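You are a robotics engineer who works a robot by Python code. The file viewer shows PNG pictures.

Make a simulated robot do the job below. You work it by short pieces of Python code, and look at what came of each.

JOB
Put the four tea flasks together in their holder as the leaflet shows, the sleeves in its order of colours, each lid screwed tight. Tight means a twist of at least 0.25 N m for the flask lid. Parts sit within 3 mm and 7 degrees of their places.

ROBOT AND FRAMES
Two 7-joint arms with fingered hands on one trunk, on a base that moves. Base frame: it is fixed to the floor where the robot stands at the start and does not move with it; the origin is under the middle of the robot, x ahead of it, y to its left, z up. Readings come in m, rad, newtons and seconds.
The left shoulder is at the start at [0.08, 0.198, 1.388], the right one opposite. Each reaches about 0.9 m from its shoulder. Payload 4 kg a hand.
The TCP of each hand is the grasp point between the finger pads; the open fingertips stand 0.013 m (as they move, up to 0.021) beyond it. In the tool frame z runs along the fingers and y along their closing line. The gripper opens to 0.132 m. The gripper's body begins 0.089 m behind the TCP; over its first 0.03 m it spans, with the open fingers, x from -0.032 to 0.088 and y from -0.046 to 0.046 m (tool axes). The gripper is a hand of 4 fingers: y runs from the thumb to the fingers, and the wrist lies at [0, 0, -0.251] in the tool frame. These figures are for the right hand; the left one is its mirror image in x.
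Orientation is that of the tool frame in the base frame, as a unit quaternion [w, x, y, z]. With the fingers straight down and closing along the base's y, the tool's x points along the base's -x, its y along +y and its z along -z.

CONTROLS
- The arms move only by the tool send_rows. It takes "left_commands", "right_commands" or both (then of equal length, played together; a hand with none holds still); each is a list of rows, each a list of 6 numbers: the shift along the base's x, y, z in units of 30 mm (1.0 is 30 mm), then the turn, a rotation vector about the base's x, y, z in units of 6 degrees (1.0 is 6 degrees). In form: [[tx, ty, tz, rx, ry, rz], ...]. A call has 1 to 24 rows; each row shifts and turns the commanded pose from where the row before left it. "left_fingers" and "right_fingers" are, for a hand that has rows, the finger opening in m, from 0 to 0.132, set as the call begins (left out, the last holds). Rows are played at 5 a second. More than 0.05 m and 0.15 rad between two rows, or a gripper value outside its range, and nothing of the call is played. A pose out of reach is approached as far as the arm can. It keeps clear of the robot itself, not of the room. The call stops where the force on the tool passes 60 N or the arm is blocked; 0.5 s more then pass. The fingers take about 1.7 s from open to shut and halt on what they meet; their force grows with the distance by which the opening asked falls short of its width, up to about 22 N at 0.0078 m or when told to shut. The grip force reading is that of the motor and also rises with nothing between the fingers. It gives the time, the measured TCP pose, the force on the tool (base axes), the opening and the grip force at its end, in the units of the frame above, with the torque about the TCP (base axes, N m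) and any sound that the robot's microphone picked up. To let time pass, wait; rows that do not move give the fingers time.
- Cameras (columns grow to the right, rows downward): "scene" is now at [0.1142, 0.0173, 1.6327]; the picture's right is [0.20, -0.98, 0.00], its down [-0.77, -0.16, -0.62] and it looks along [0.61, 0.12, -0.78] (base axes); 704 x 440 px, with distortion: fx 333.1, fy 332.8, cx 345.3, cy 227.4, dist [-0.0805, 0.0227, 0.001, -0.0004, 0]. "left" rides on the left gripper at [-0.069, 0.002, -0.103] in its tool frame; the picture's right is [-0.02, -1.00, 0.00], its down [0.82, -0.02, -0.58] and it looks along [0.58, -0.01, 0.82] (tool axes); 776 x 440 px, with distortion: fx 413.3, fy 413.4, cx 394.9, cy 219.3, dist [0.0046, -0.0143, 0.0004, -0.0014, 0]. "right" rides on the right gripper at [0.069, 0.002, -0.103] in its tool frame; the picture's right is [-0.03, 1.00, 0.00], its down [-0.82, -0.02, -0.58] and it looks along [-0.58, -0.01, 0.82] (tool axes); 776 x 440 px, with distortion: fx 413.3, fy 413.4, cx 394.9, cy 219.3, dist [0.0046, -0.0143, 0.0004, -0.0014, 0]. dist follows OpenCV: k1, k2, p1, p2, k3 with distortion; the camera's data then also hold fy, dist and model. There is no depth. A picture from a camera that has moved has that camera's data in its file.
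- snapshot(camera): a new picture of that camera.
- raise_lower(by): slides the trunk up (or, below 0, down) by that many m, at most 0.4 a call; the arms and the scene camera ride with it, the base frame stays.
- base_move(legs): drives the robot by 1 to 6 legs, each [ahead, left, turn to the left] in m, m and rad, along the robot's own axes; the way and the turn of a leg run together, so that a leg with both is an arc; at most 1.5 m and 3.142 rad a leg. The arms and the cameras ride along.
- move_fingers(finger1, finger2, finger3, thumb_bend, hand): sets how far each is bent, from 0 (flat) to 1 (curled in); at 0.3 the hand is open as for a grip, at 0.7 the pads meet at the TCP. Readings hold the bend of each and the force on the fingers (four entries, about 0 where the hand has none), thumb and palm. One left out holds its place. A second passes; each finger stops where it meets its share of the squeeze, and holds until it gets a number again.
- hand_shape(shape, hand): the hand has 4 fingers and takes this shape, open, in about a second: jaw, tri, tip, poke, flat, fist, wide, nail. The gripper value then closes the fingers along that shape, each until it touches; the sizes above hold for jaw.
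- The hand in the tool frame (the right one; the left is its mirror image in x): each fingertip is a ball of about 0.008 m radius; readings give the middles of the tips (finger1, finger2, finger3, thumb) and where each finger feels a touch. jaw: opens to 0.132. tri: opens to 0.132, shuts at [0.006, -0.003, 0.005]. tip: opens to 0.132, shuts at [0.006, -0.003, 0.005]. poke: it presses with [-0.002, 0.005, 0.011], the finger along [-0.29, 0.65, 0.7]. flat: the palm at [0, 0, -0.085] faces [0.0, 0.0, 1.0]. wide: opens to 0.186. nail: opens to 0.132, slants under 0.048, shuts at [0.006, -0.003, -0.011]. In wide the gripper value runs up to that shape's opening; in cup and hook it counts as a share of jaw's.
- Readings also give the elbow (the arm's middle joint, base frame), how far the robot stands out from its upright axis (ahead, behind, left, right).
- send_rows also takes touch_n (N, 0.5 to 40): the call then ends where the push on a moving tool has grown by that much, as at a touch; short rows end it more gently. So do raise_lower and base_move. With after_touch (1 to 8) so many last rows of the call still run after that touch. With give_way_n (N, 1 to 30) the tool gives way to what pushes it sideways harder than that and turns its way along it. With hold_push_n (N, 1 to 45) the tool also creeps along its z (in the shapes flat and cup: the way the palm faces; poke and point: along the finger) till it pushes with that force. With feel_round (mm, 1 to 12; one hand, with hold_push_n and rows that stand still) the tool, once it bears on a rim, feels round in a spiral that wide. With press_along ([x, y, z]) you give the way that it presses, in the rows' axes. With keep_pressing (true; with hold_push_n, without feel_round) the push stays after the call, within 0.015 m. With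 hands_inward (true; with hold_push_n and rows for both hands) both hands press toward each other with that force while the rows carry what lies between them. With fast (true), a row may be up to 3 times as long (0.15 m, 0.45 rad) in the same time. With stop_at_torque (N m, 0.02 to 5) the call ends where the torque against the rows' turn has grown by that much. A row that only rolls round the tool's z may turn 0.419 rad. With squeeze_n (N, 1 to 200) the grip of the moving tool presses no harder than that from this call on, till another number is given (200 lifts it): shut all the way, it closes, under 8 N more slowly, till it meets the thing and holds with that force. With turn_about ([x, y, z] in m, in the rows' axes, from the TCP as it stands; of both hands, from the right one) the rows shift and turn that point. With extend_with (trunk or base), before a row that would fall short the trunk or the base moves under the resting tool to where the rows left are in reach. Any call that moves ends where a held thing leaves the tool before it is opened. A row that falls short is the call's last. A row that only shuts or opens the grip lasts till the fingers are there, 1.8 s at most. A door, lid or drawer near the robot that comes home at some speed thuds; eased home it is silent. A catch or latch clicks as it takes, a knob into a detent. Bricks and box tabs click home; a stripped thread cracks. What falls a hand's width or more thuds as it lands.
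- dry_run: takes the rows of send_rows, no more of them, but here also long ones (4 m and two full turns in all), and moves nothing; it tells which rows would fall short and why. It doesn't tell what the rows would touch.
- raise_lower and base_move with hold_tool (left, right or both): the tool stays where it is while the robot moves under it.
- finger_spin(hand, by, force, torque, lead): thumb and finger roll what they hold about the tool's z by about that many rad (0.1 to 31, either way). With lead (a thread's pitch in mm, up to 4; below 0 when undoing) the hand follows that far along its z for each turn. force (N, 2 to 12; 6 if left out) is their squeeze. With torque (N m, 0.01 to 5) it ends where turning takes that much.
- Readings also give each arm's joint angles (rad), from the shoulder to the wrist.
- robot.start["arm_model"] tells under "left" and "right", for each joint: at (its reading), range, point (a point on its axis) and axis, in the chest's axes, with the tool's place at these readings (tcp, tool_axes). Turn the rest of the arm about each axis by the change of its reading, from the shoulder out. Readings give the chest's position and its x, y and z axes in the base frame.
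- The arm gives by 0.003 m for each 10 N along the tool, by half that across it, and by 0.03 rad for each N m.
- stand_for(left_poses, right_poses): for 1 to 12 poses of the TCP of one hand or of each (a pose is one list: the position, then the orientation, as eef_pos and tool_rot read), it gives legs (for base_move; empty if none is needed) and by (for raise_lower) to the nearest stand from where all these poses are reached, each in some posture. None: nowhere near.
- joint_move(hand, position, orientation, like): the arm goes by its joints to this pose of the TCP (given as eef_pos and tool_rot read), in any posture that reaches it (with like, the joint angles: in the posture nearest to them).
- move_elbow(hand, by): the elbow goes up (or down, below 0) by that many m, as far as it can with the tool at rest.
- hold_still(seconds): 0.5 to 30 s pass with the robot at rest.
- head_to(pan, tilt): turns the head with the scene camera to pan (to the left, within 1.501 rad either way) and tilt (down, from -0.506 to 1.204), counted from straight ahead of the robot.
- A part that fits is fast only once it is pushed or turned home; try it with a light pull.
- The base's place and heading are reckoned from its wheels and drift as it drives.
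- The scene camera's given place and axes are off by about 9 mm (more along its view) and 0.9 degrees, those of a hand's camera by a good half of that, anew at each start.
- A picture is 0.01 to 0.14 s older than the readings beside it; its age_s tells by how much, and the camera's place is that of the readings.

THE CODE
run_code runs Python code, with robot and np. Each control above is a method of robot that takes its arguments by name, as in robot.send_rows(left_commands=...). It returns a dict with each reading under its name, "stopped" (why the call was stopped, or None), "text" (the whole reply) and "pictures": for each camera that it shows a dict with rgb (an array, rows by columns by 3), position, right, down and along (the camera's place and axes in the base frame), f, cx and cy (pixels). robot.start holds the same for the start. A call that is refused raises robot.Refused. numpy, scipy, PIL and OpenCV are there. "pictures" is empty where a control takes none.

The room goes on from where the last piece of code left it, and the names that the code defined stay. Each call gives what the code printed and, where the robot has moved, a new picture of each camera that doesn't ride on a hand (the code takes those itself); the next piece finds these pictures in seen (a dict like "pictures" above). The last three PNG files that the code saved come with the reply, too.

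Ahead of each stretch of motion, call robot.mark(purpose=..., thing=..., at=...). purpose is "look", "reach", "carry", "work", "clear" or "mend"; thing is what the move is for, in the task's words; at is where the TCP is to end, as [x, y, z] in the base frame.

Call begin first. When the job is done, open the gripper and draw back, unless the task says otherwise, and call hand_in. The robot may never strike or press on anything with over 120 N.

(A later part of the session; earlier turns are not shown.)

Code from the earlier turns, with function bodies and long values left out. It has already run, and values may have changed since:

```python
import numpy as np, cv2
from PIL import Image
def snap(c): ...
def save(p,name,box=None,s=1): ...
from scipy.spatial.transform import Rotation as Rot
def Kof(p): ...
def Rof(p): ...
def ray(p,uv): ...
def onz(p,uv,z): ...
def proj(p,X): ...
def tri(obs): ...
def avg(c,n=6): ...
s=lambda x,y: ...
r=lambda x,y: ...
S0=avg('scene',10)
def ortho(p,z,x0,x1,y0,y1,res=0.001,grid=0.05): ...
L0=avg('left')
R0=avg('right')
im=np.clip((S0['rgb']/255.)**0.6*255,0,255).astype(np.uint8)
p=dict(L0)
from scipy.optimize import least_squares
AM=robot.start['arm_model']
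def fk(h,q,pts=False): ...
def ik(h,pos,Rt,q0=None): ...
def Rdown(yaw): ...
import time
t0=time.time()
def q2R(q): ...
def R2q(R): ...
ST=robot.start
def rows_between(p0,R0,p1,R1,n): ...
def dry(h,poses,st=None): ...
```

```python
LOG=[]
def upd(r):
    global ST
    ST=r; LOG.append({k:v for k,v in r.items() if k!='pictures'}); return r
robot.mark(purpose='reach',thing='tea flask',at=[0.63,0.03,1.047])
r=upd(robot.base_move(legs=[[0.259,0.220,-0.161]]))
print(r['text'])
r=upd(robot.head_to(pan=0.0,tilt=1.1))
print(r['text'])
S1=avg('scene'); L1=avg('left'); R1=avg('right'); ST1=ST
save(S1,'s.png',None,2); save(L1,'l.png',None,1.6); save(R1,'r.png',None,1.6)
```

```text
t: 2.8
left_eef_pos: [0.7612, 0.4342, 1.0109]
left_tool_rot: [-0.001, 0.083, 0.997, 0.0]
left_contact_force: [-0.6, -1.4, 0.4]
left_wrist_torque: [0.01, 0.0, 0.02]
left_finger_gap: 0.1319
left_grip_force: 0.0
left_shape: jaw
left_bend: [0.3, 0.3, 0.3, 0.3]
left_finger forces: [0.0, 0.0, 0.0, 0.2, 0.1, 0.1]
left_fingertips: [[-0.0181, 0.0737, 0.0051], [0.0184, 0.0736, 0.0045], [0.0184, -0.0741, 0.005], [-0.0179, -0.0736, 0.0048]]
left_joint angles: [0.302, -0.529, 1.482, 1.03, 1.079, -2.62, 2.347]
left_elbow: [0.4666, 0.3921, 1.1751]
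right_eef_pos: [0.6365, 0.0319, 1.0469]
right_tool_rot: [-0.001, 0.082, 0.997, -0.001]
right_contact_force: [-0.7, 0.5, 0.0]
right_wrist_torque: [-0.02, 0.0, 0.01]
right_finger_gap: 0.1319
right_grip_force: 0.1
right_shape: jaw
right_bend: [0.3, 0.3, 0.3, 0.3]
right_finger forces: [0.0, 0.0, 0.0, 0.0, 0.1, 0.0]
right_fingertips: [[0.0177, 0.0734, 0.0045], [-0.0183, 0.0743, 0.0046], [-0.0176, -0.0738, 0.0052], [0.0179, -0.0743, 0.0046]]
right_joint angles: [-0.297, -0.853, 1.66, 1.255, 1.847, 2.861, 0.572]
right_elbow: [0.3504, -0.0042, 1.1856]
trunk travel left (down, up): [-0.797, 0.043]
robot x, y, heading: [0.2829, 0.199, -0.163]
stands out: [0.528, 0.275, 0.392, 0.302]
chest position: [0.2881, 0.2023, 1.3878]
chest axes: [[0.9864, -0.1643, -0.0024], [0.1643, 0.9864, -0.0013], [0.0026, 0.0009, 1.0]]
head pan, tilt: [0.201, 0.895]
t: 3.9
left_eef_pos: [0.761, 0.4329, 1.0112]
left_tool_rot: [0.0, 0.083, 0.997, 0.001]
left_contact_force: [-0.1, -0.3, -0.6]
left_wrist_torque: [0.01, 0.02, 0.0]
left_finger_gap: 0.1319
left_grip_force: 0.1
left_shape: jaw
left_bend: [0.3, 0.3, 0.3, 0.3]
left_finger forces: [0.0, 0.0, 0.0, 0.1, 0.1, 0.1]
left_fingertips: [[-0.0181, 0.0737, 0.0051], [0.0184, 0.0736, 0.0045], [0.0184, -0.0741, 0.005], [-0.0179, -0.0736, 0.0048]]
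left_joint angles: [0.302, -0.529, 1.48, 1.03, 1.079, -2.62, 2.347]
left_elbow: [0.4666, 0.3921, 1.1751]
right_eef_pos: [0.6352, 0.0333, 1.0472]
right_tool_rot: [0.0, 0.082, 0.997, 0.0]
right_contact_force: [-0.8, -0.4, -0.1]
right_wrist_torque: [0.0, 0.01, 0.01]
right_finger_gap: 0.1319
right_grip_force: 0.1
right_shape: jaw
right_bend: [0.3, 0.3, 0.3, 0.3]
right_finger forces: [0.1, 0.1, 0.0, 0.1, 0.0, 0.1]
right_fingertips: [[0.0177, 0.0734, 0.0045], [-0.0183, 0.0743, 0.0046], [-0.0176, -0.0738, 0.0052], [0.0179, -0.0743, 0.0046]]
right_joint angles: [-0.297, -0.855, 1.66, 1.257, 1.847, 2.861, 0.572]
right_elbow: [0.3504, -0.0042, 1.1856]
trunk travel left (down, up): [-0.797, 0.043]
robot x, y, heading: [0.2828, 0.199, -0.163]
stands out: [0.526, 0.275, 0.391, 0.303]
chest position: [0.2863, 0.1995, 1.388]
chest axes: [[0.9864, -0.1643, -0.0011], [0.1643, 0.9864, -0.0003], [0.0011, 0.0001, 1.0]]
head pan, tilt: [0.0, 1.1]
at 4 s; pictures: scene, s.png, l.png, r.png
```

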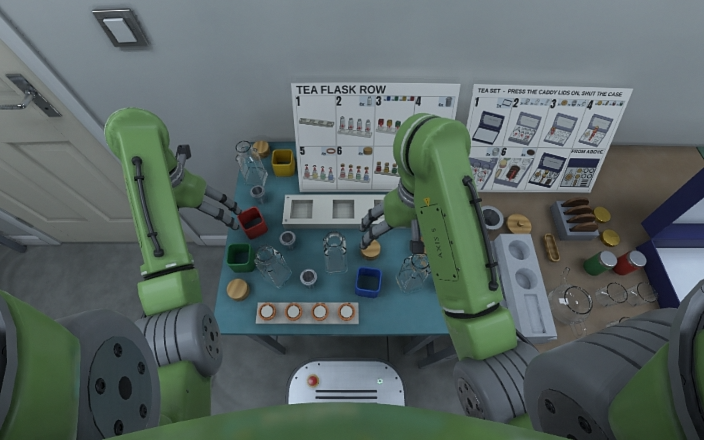

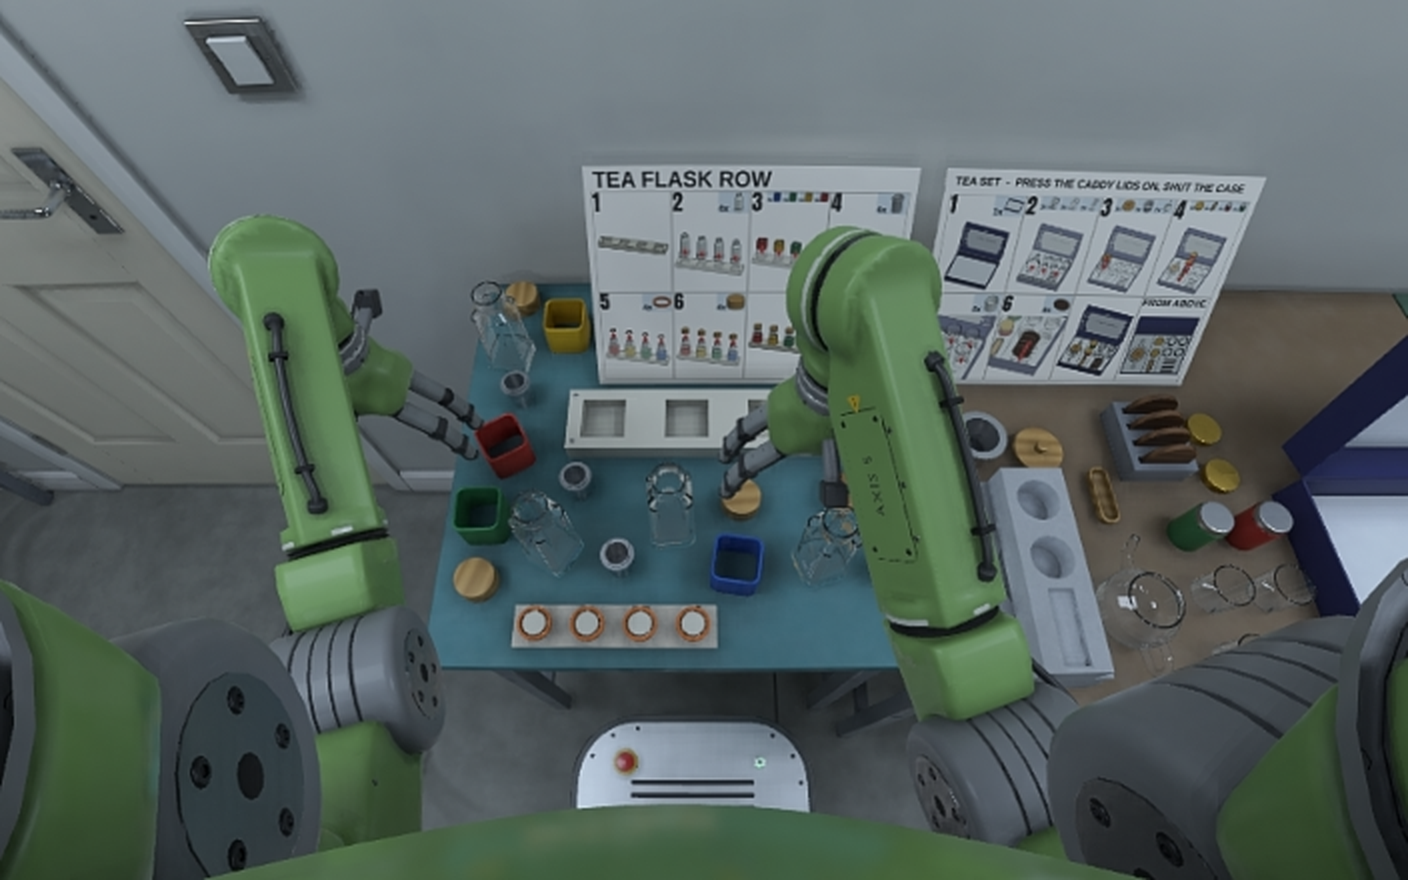

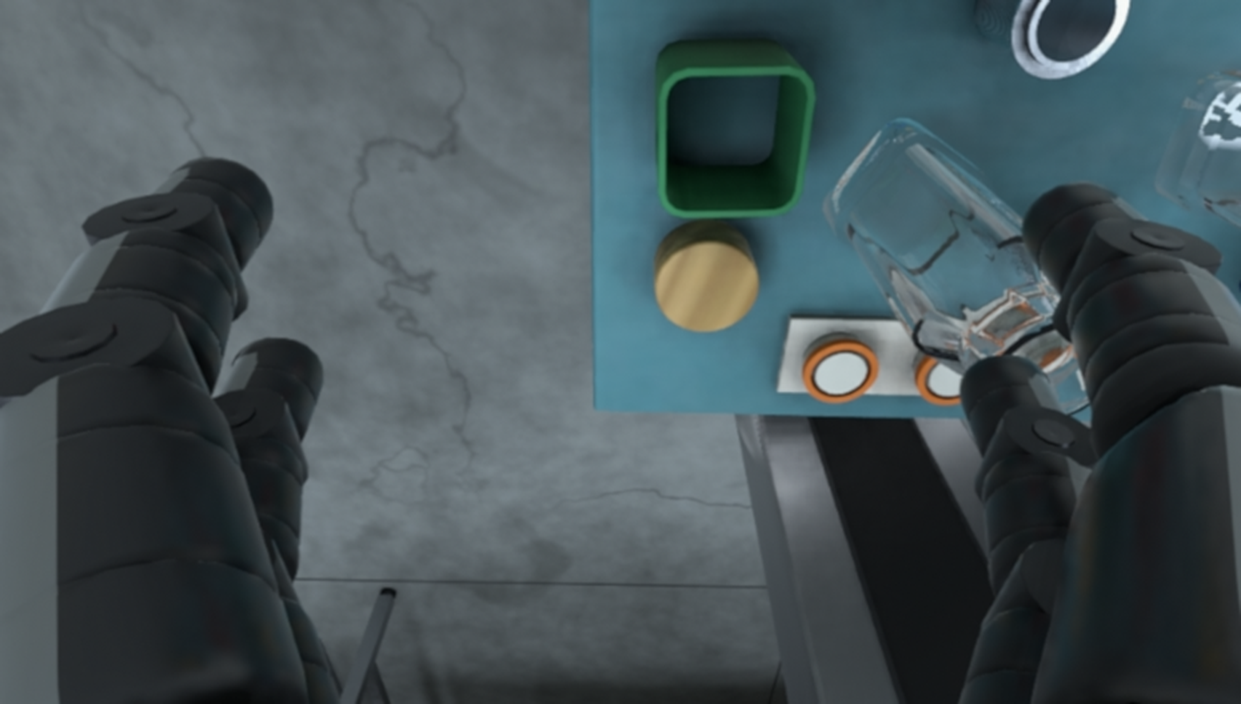

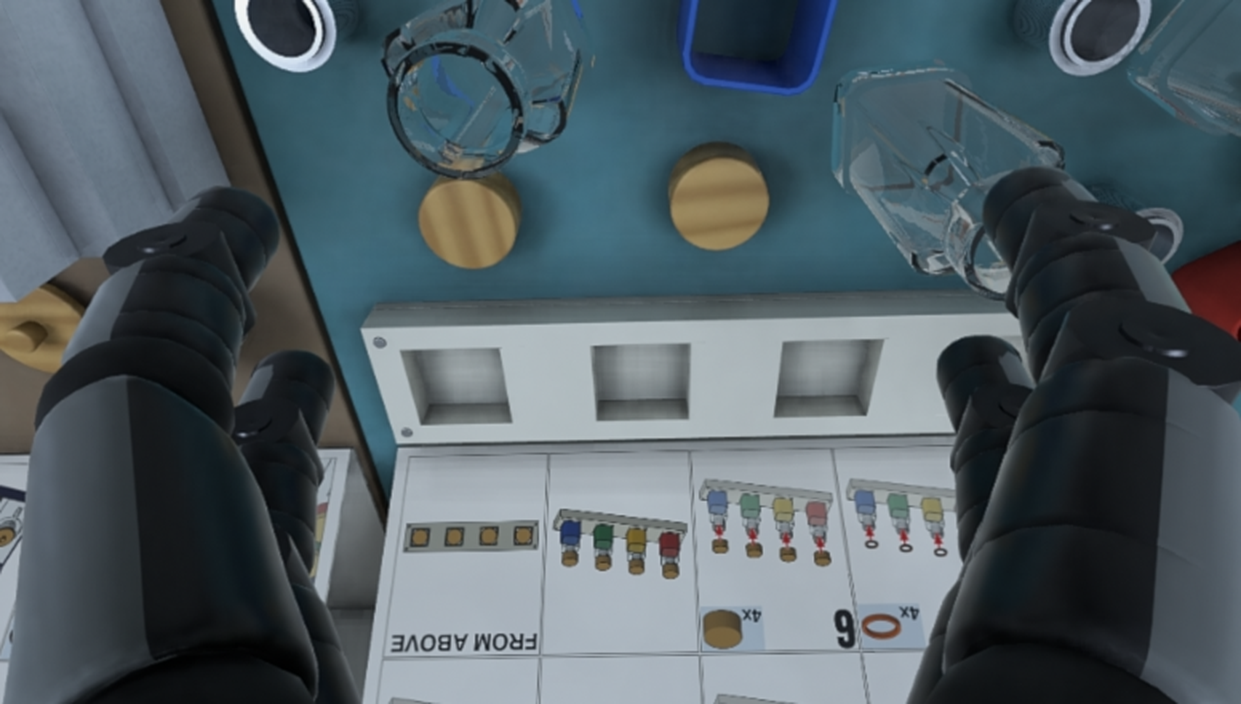

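```python
im=Image.fromarray(R1['rgb']).crop((235,275,600,420)).rotate(180).resize((365*4,145*4),Image.LANCZOS); im.save('r.png')
save(S1,'s.png',(205,125,445,345),6)
save(L1,'l.png',(360,0,776,280),3.5)
```

```text
at 4 s; pictures: r.png, s.png, l.png
```

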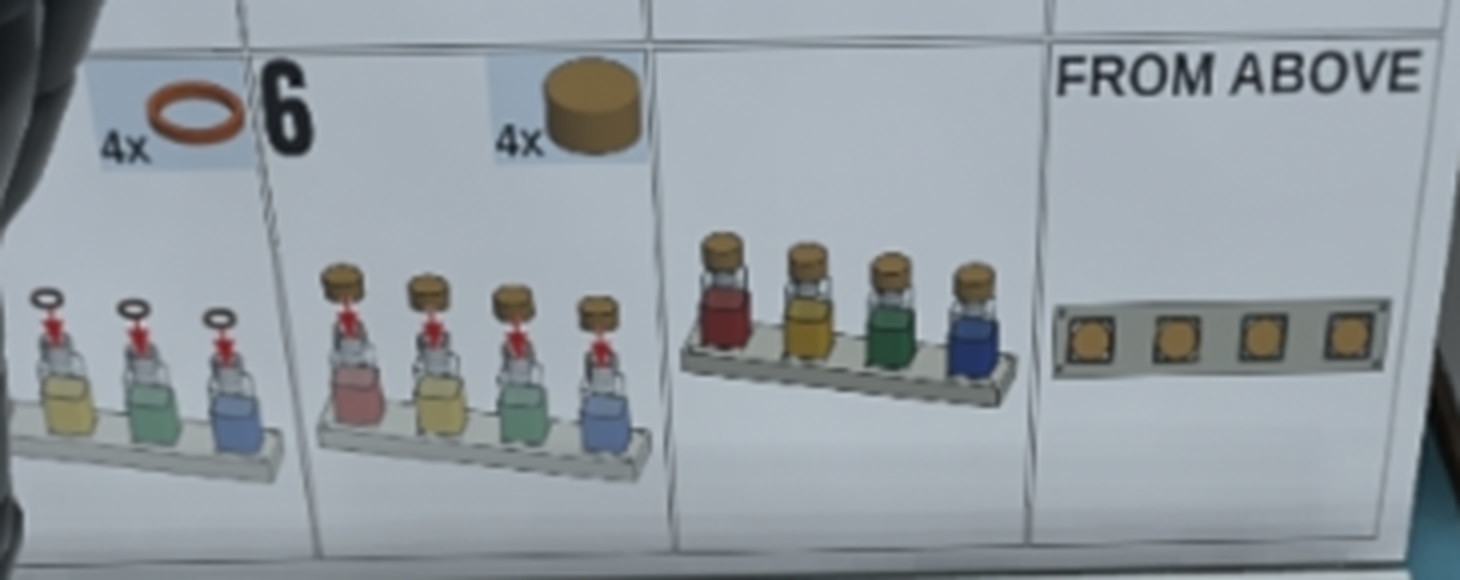

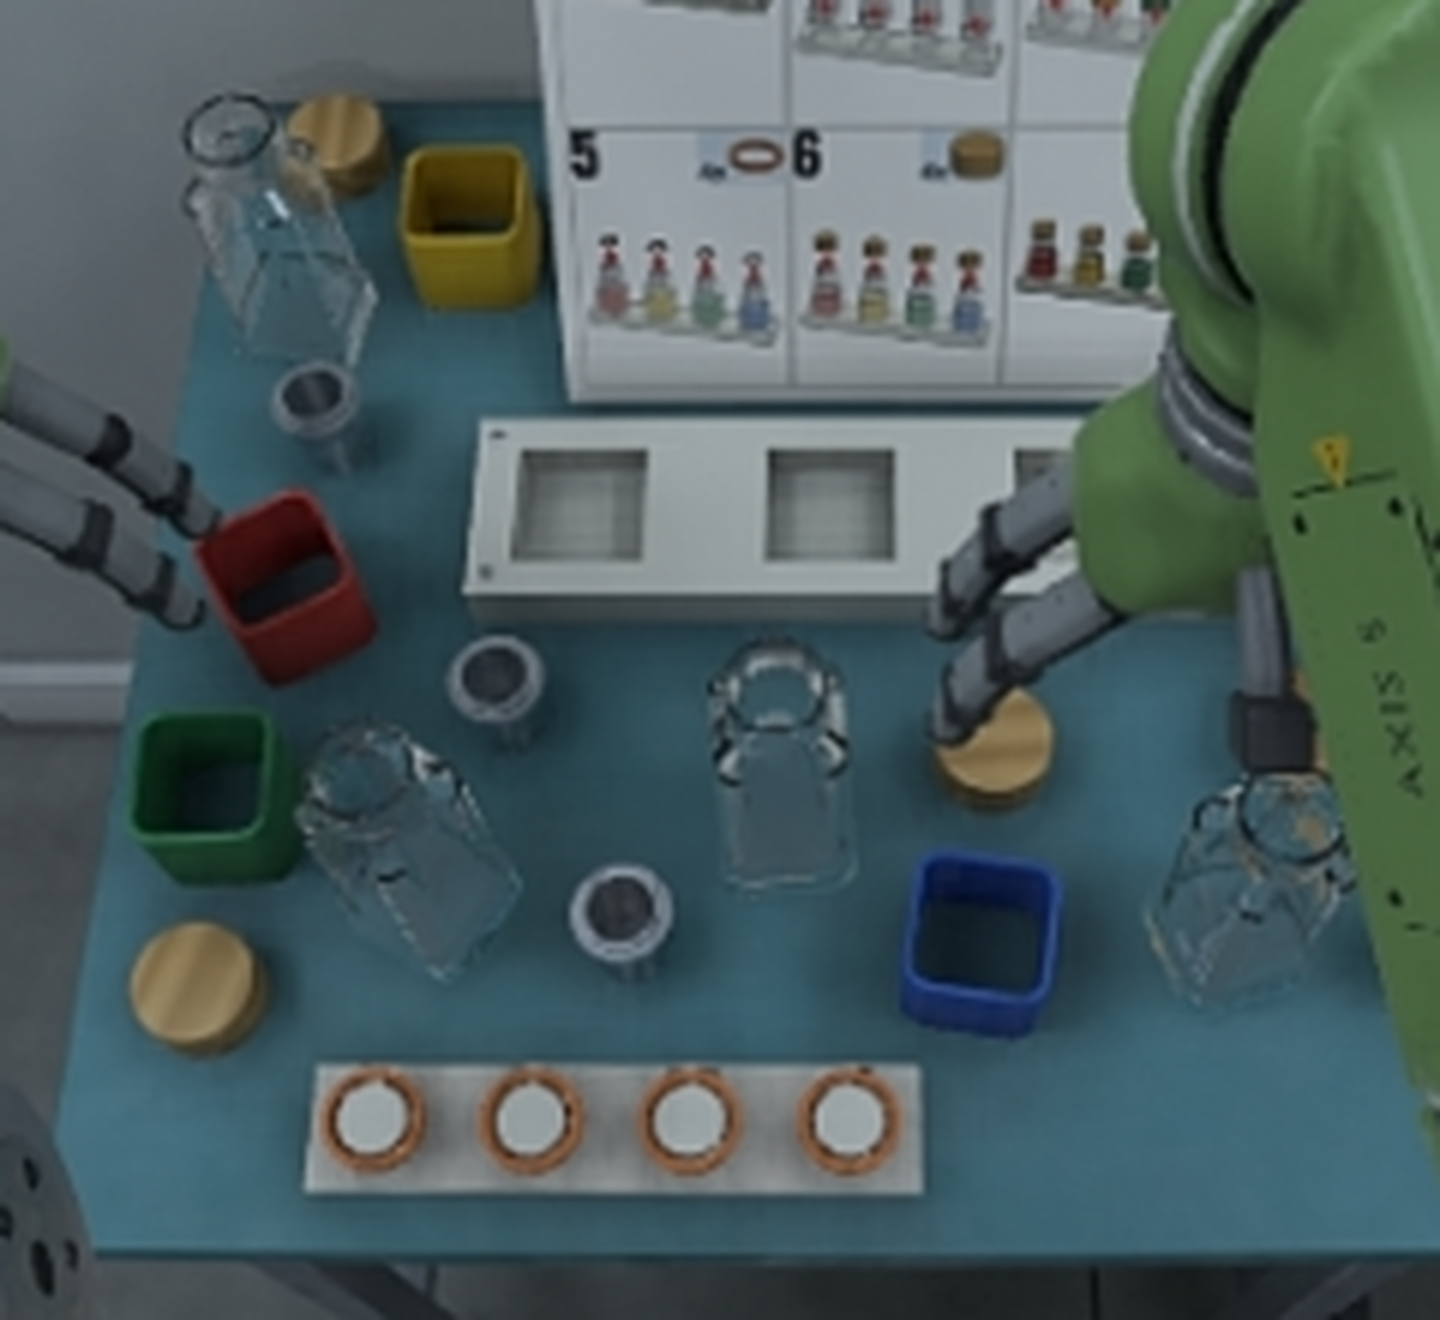

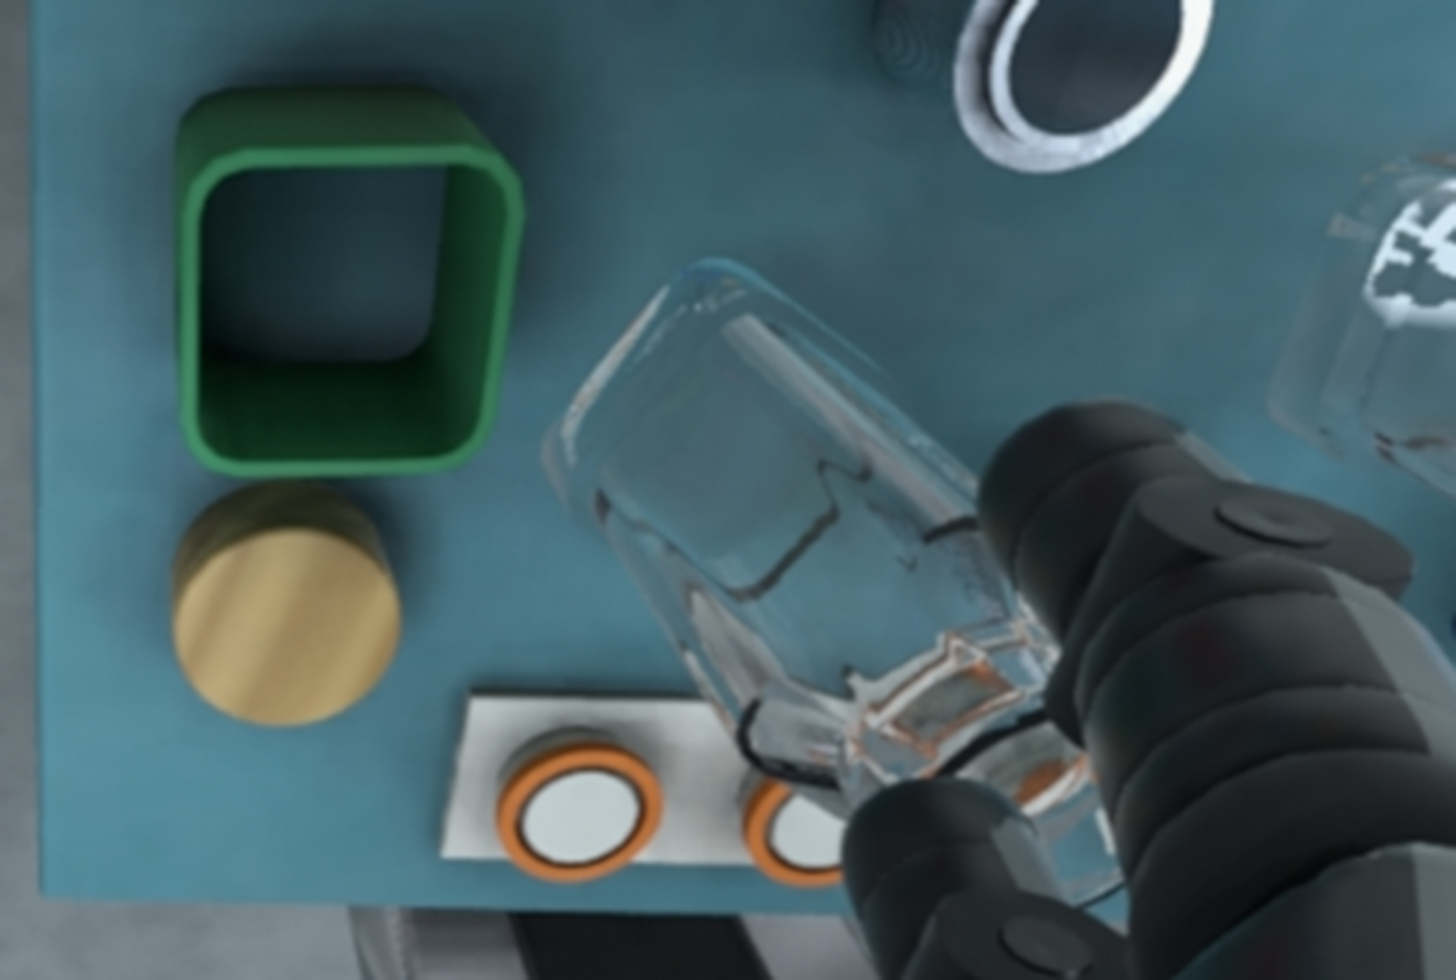

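```python
robot.mark(purpose='reach',thing='tea flask',at=[0.724,0.019,1.047])
r=upd(robot.base_move(legs=[[0.09,0.0,0.0]]))
print(r['text'])
print({k:r[k] for k in ['left_eef_pos','left_tool_rot','left_joint angles','chest position']})
S2=avg('scene'); L2=avg('left'); R2=avg('right'); ST2=ST
for st,L,R in [(robot.start,L0,R0),(ST1,L1,R1),(ST2,L2,R2)]:
    for h,p in [('left',L),('right',R)]:
        Rt=q2R(st[h+'_tool_rot']); print(h,Rt.T@(p['position']-np.array(st[h+'_eef_pos'])),Rot.from_matrix(Rt.T@Rof(p)).as_rotvec())
for i in range(3):
    p=snap('right'); print(p['position'],p['along'])
save(S2,'s.png',None,2); save(L2,'l.png',None,1.6); save(R2,'r.png',None,1.6)
```

```text
t: 5.8
left_eef_pos: [0.8533, 0.4176, 1.0107]
left_tool_rot: [-0.001, 0.081, 0.997, 0.001]
left_contact_force: [-0.3, -0.8, 0.0]
left_wrist_torque: [-0.02, 0.01, 0.02]
left_finger_gap: 0.1319
left_grip_force: 0.0
left_shape: jaw
left_bend: [0.3, 0.3, 0.3, 0.3]
left_finger forces: [0.0, 0.1, 0.0, 0.1, 0.0, 0.0]
left_fingertips: [[-0.0181, 0.0737, 0.0051], [0.0184, 0.0736, 0.0045], [0.0184, -0.0741, 0.005], [-0.0179, -0.0736, 0.0048]]
left_joint angles: [0.302, -0.531, 1.482, 1.031, 1.08, -2.62, 2.347]
left_elbow: [0.5566, 0.3772, 1.1749]
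right_eef_pos: [0.7294, 0.0176, 1.0469]
right_tool_rot: [-0.001, 0.081, 0.997, 0.0]
right_contact_force: [-0.9, -0.4, 0.0]
right_wrist_torque: [0.01, 0.0, 0.0]
right_finger_gap: 0.1319
right_grip_force: 0.0
right_shape: jaw
right_bend: [0.3, 0.3, 0.3, 0.3]
right_finger forces: [0.0, 0.0, 0.0, 0.0, 0.0, 0.0]
right_fingertips: [[0.0177, 0.0734, 0.0045], [-0.0183, 0.0743, 0.0046], [-0.0176, -0.0738, 0.0052], [0.0179, -0.0743, 0.0046]]
right_joint angles: [-0.298, -0.859, 1.662, 1.258, 1.847, 2.861, 0.572]
right_elbow: [0.4428, -0.0234, 1.1892]
trunk travel left (down, up): [-0.797, 0.043]
robot x, y, heading: [0.376, 0.1849, -0.161]
stands out: [0.528, 0.275, 0.391, 0.303]
chest position: [0.3807, 0.1838, 1.3868]
chest axes: [[0.9869, -0.1613, -0.0033], [0.1613, 0.9869, -0.0003], [0.0034, -0.0002, 1.0]]
head pan, tilt: [0.0, 1.1]
{'left_eef_pos': [0.8533, 0.4176, 1.0107], 'left_tool_rot': [-0.001, 0.081, 0.997, 0.001], 'left_joint angles': [0.302, -0.531, 1.482, 1.031, 1.08, -2.62, 2.347], 'chest position': [0.3807, 0.1838, 1.3868]}
left [-0.0697  0.0027 -0.1025] [-0.476   0.4897 -1.5393]
right [ 0.0687  0.0027 -0.102 ] [-0.4788 -0.4911  1.5436]
left [-0.0697  0.0012 -0.1023] [-0.4757  0.4916 -1.5403]
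right [ 0.069   0.0024 -0.1036] [-0.4776 -0.4899  1.5412]
left [-0.0685  0.0026 -0.102 ] [-0.4766  0.4904 -1.5403]
right [ 0.0702  0.0029 -0.1033] [-0.4761 -0.4895  1.5424]
[0.6608 0.0318 1.1503] [ 0.5646 -0.1084 -0.8183]
[0.6608 0.0318 1.1503] [ 0.5646 -0.1084 -0.8183]
[0.6608 0.0318 1.1503] [ 0.5646 -0.1084 -0.8183]
at 6 s; pictures: scene, s.png, l.png, r.png
```

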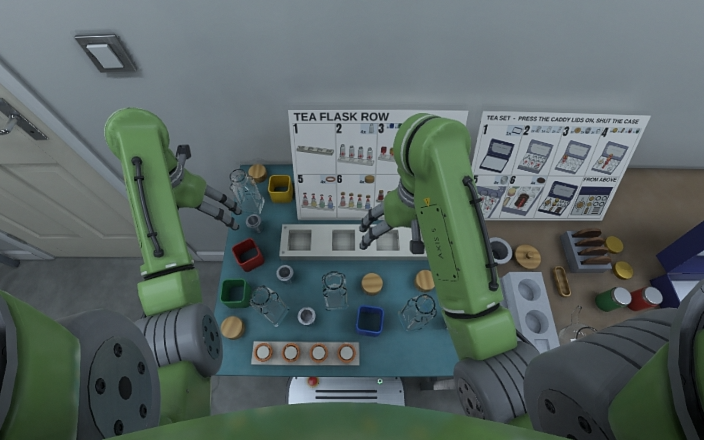

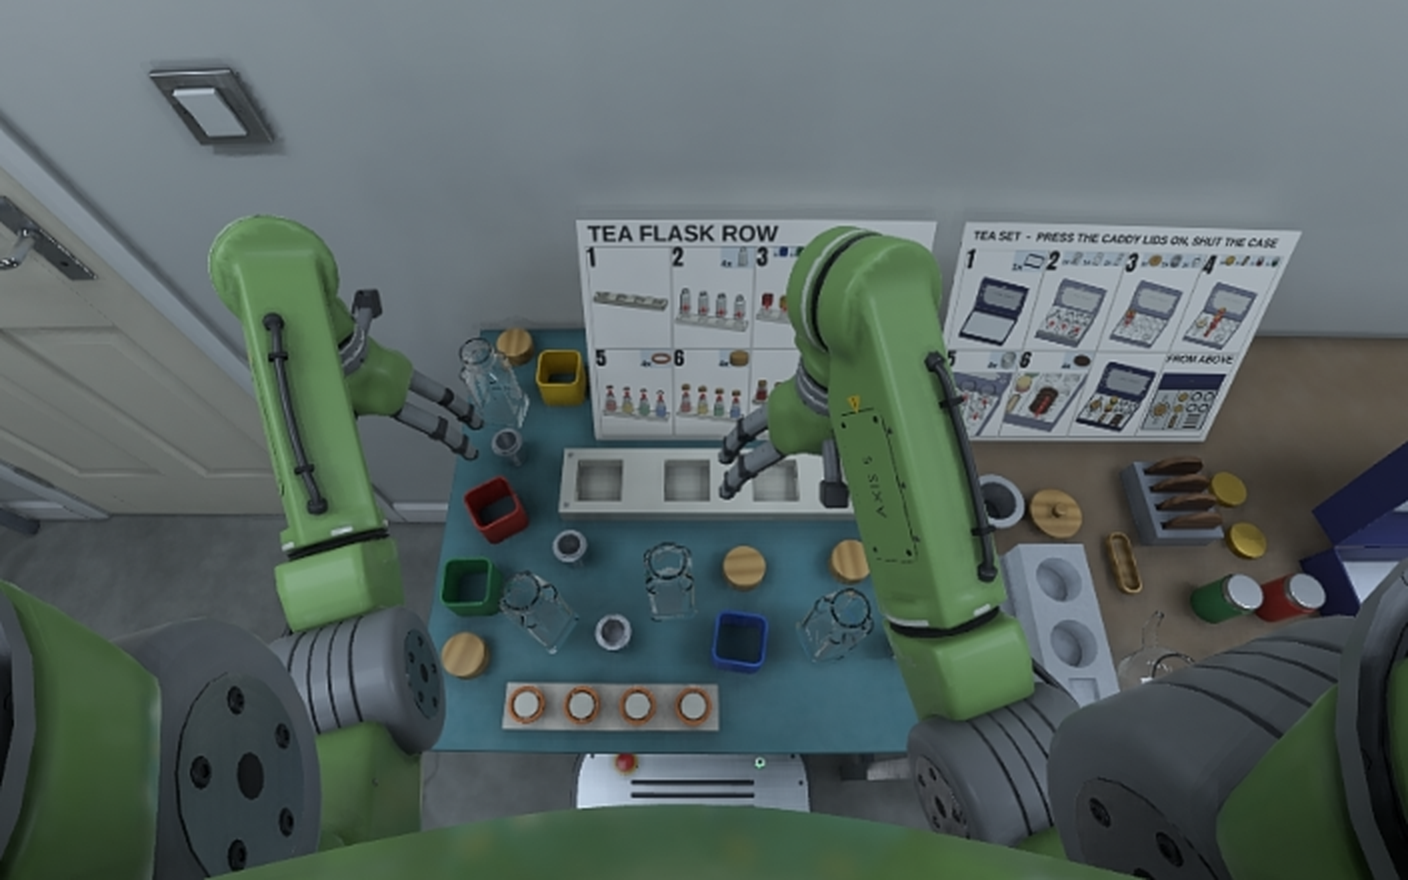

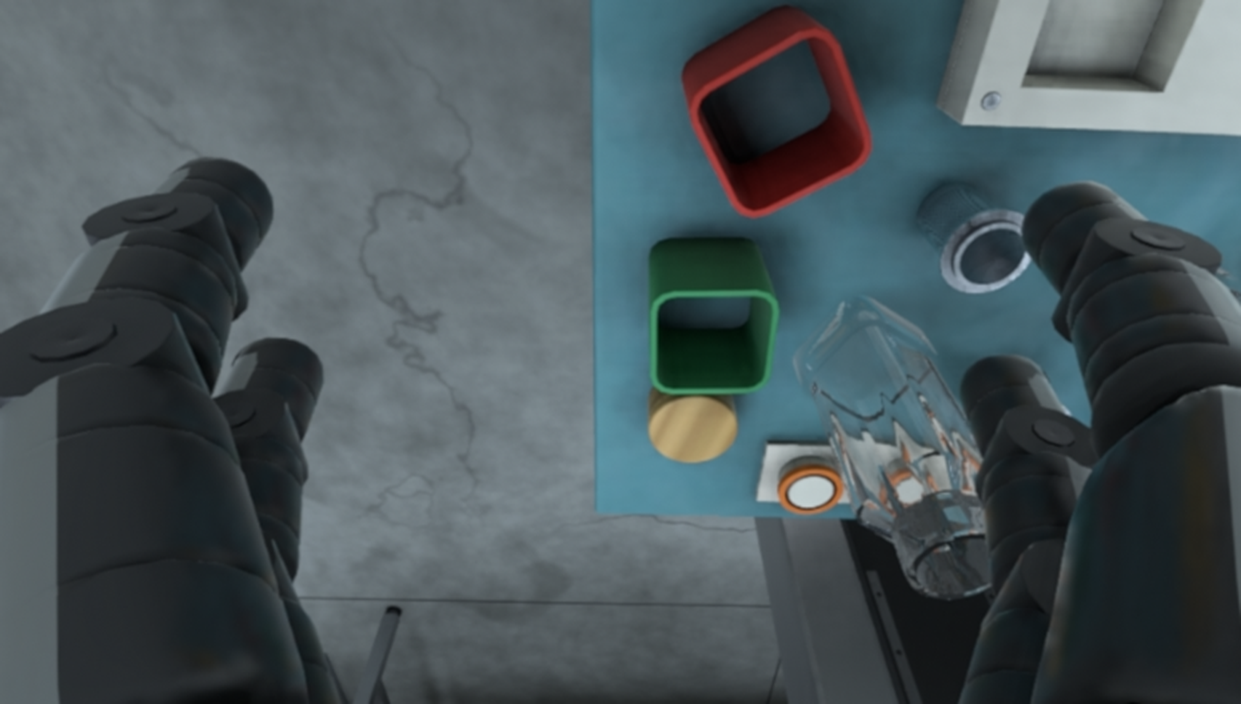

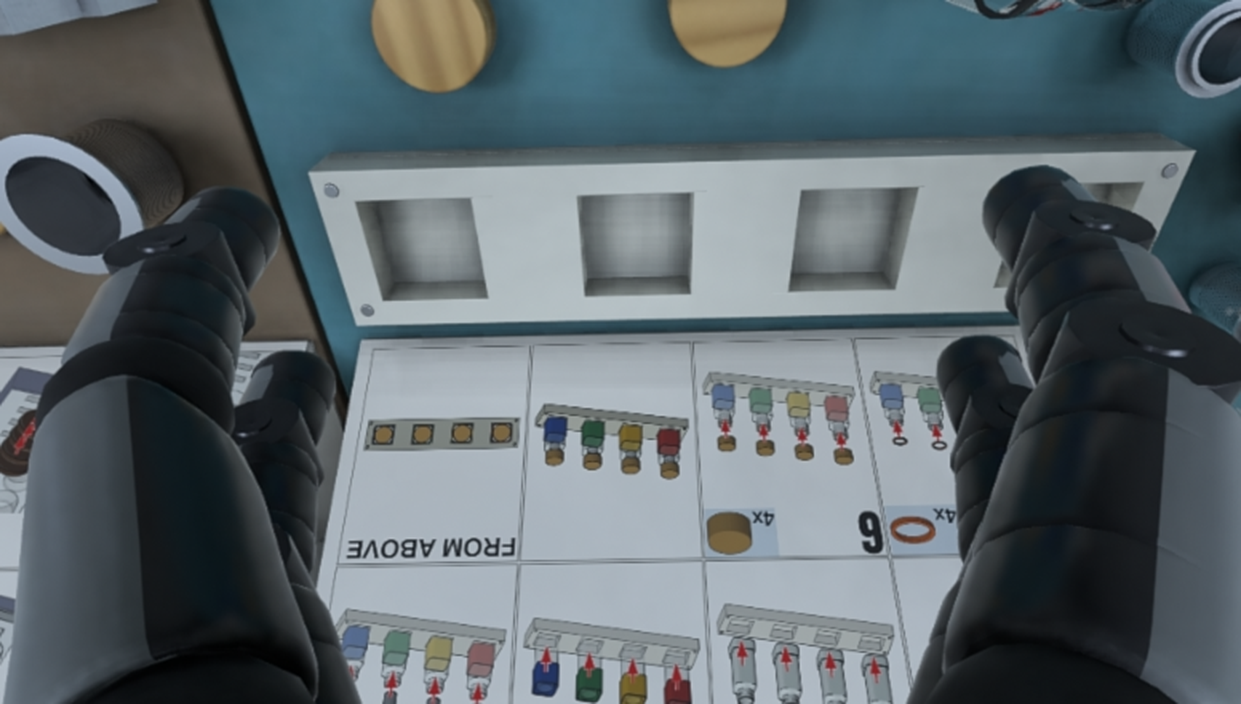

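```python
# nominal mounts (camera in the tool frame)
MT0={'left':np.array([-0.0692,0.002,-0.1027]),'right':np.array([0.0692,0.002,-0.1027])}
MR0={'left':Rot.from_rotvec([-0.4765,0.4903,-1.5410]).as_matrix(),'right':Rot.from_rotvec([-0.4765,-0.4903,1.5410]).as_matrix()}
def mkcam(p,pos,R):
    q=dict(p); q['position']=np.array(pos); q['right'],q['down'],q['along']=R[:,0],R[:,1],R[:,2]; return q
def sphere_sil(C,r,o,ang=None):
    d=C-o;D=np.linalg.norm(d);d=d/D
    a=np.cross(d,[0,1,0.01]);a/=np.linalg.norm(a);b=np.cross(d,a)
    t=np.linspace(0,2*np.pi,60,endpoint=False) if ang is None else ang
    return C-d*r*r/D+r*np.sqrt(1-r*r/D/D)*(np.outer(np.cos(t),a)+np.outer(np.sin(t),b))
def draw(p,curves,box=None,s=3,gamma=1.0,cols=None,dots=None):
    H,W=p['rgb'].shape[:2]; box=box or (0,0,W,H)
    box=[int(b) for b in box]
    im=Image.fromarray(np.clip((p['rgb']/255.)**gamma*255,0,255).astype(np.uint8)).crop(box)
    im=np.array(im.resize((int(im.width*s),int(im.height*s)),Image.BICUBIC))
    cols=cols or [(255,0,0),(0,255,0),(255,255,0),(255,0,255),(0,255,255)]
    for i,c in enumerate(curves):
        c=np.array(c); uv=proj(p,c) if c.shape[-1]==3 else c
        uv=(np.atleast_2d(uv)-box[:2]+.5)*s-.5
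        for u in uv:
            if np.all(np.abs(u)<5000): cv2.circle(im,(int(round(u[0]*8)),int(round(u[1]*8))),8,cols[i%len(cols)],-1,cv2.LINE_AA,3)
    return im
out=[]
for h,p in [('left',L2),('right',R1)]:
    c=mkcam(p,MT0[h],MR0[h])
    cs=[sphere_sil(np.array(t),0.008,MT0[h]) for t in ST2[h+'_fingertips']]
    out.append(np.hstack([draw(c,cs,(50,80,230,290),4,0.6),draw(c,cs,(570,80,750,290),4,0.6)]))
save(out[0],'l.png');save(out[1],'r.png')
```

```text
at 6 s; pictures: l.png, r.png
```

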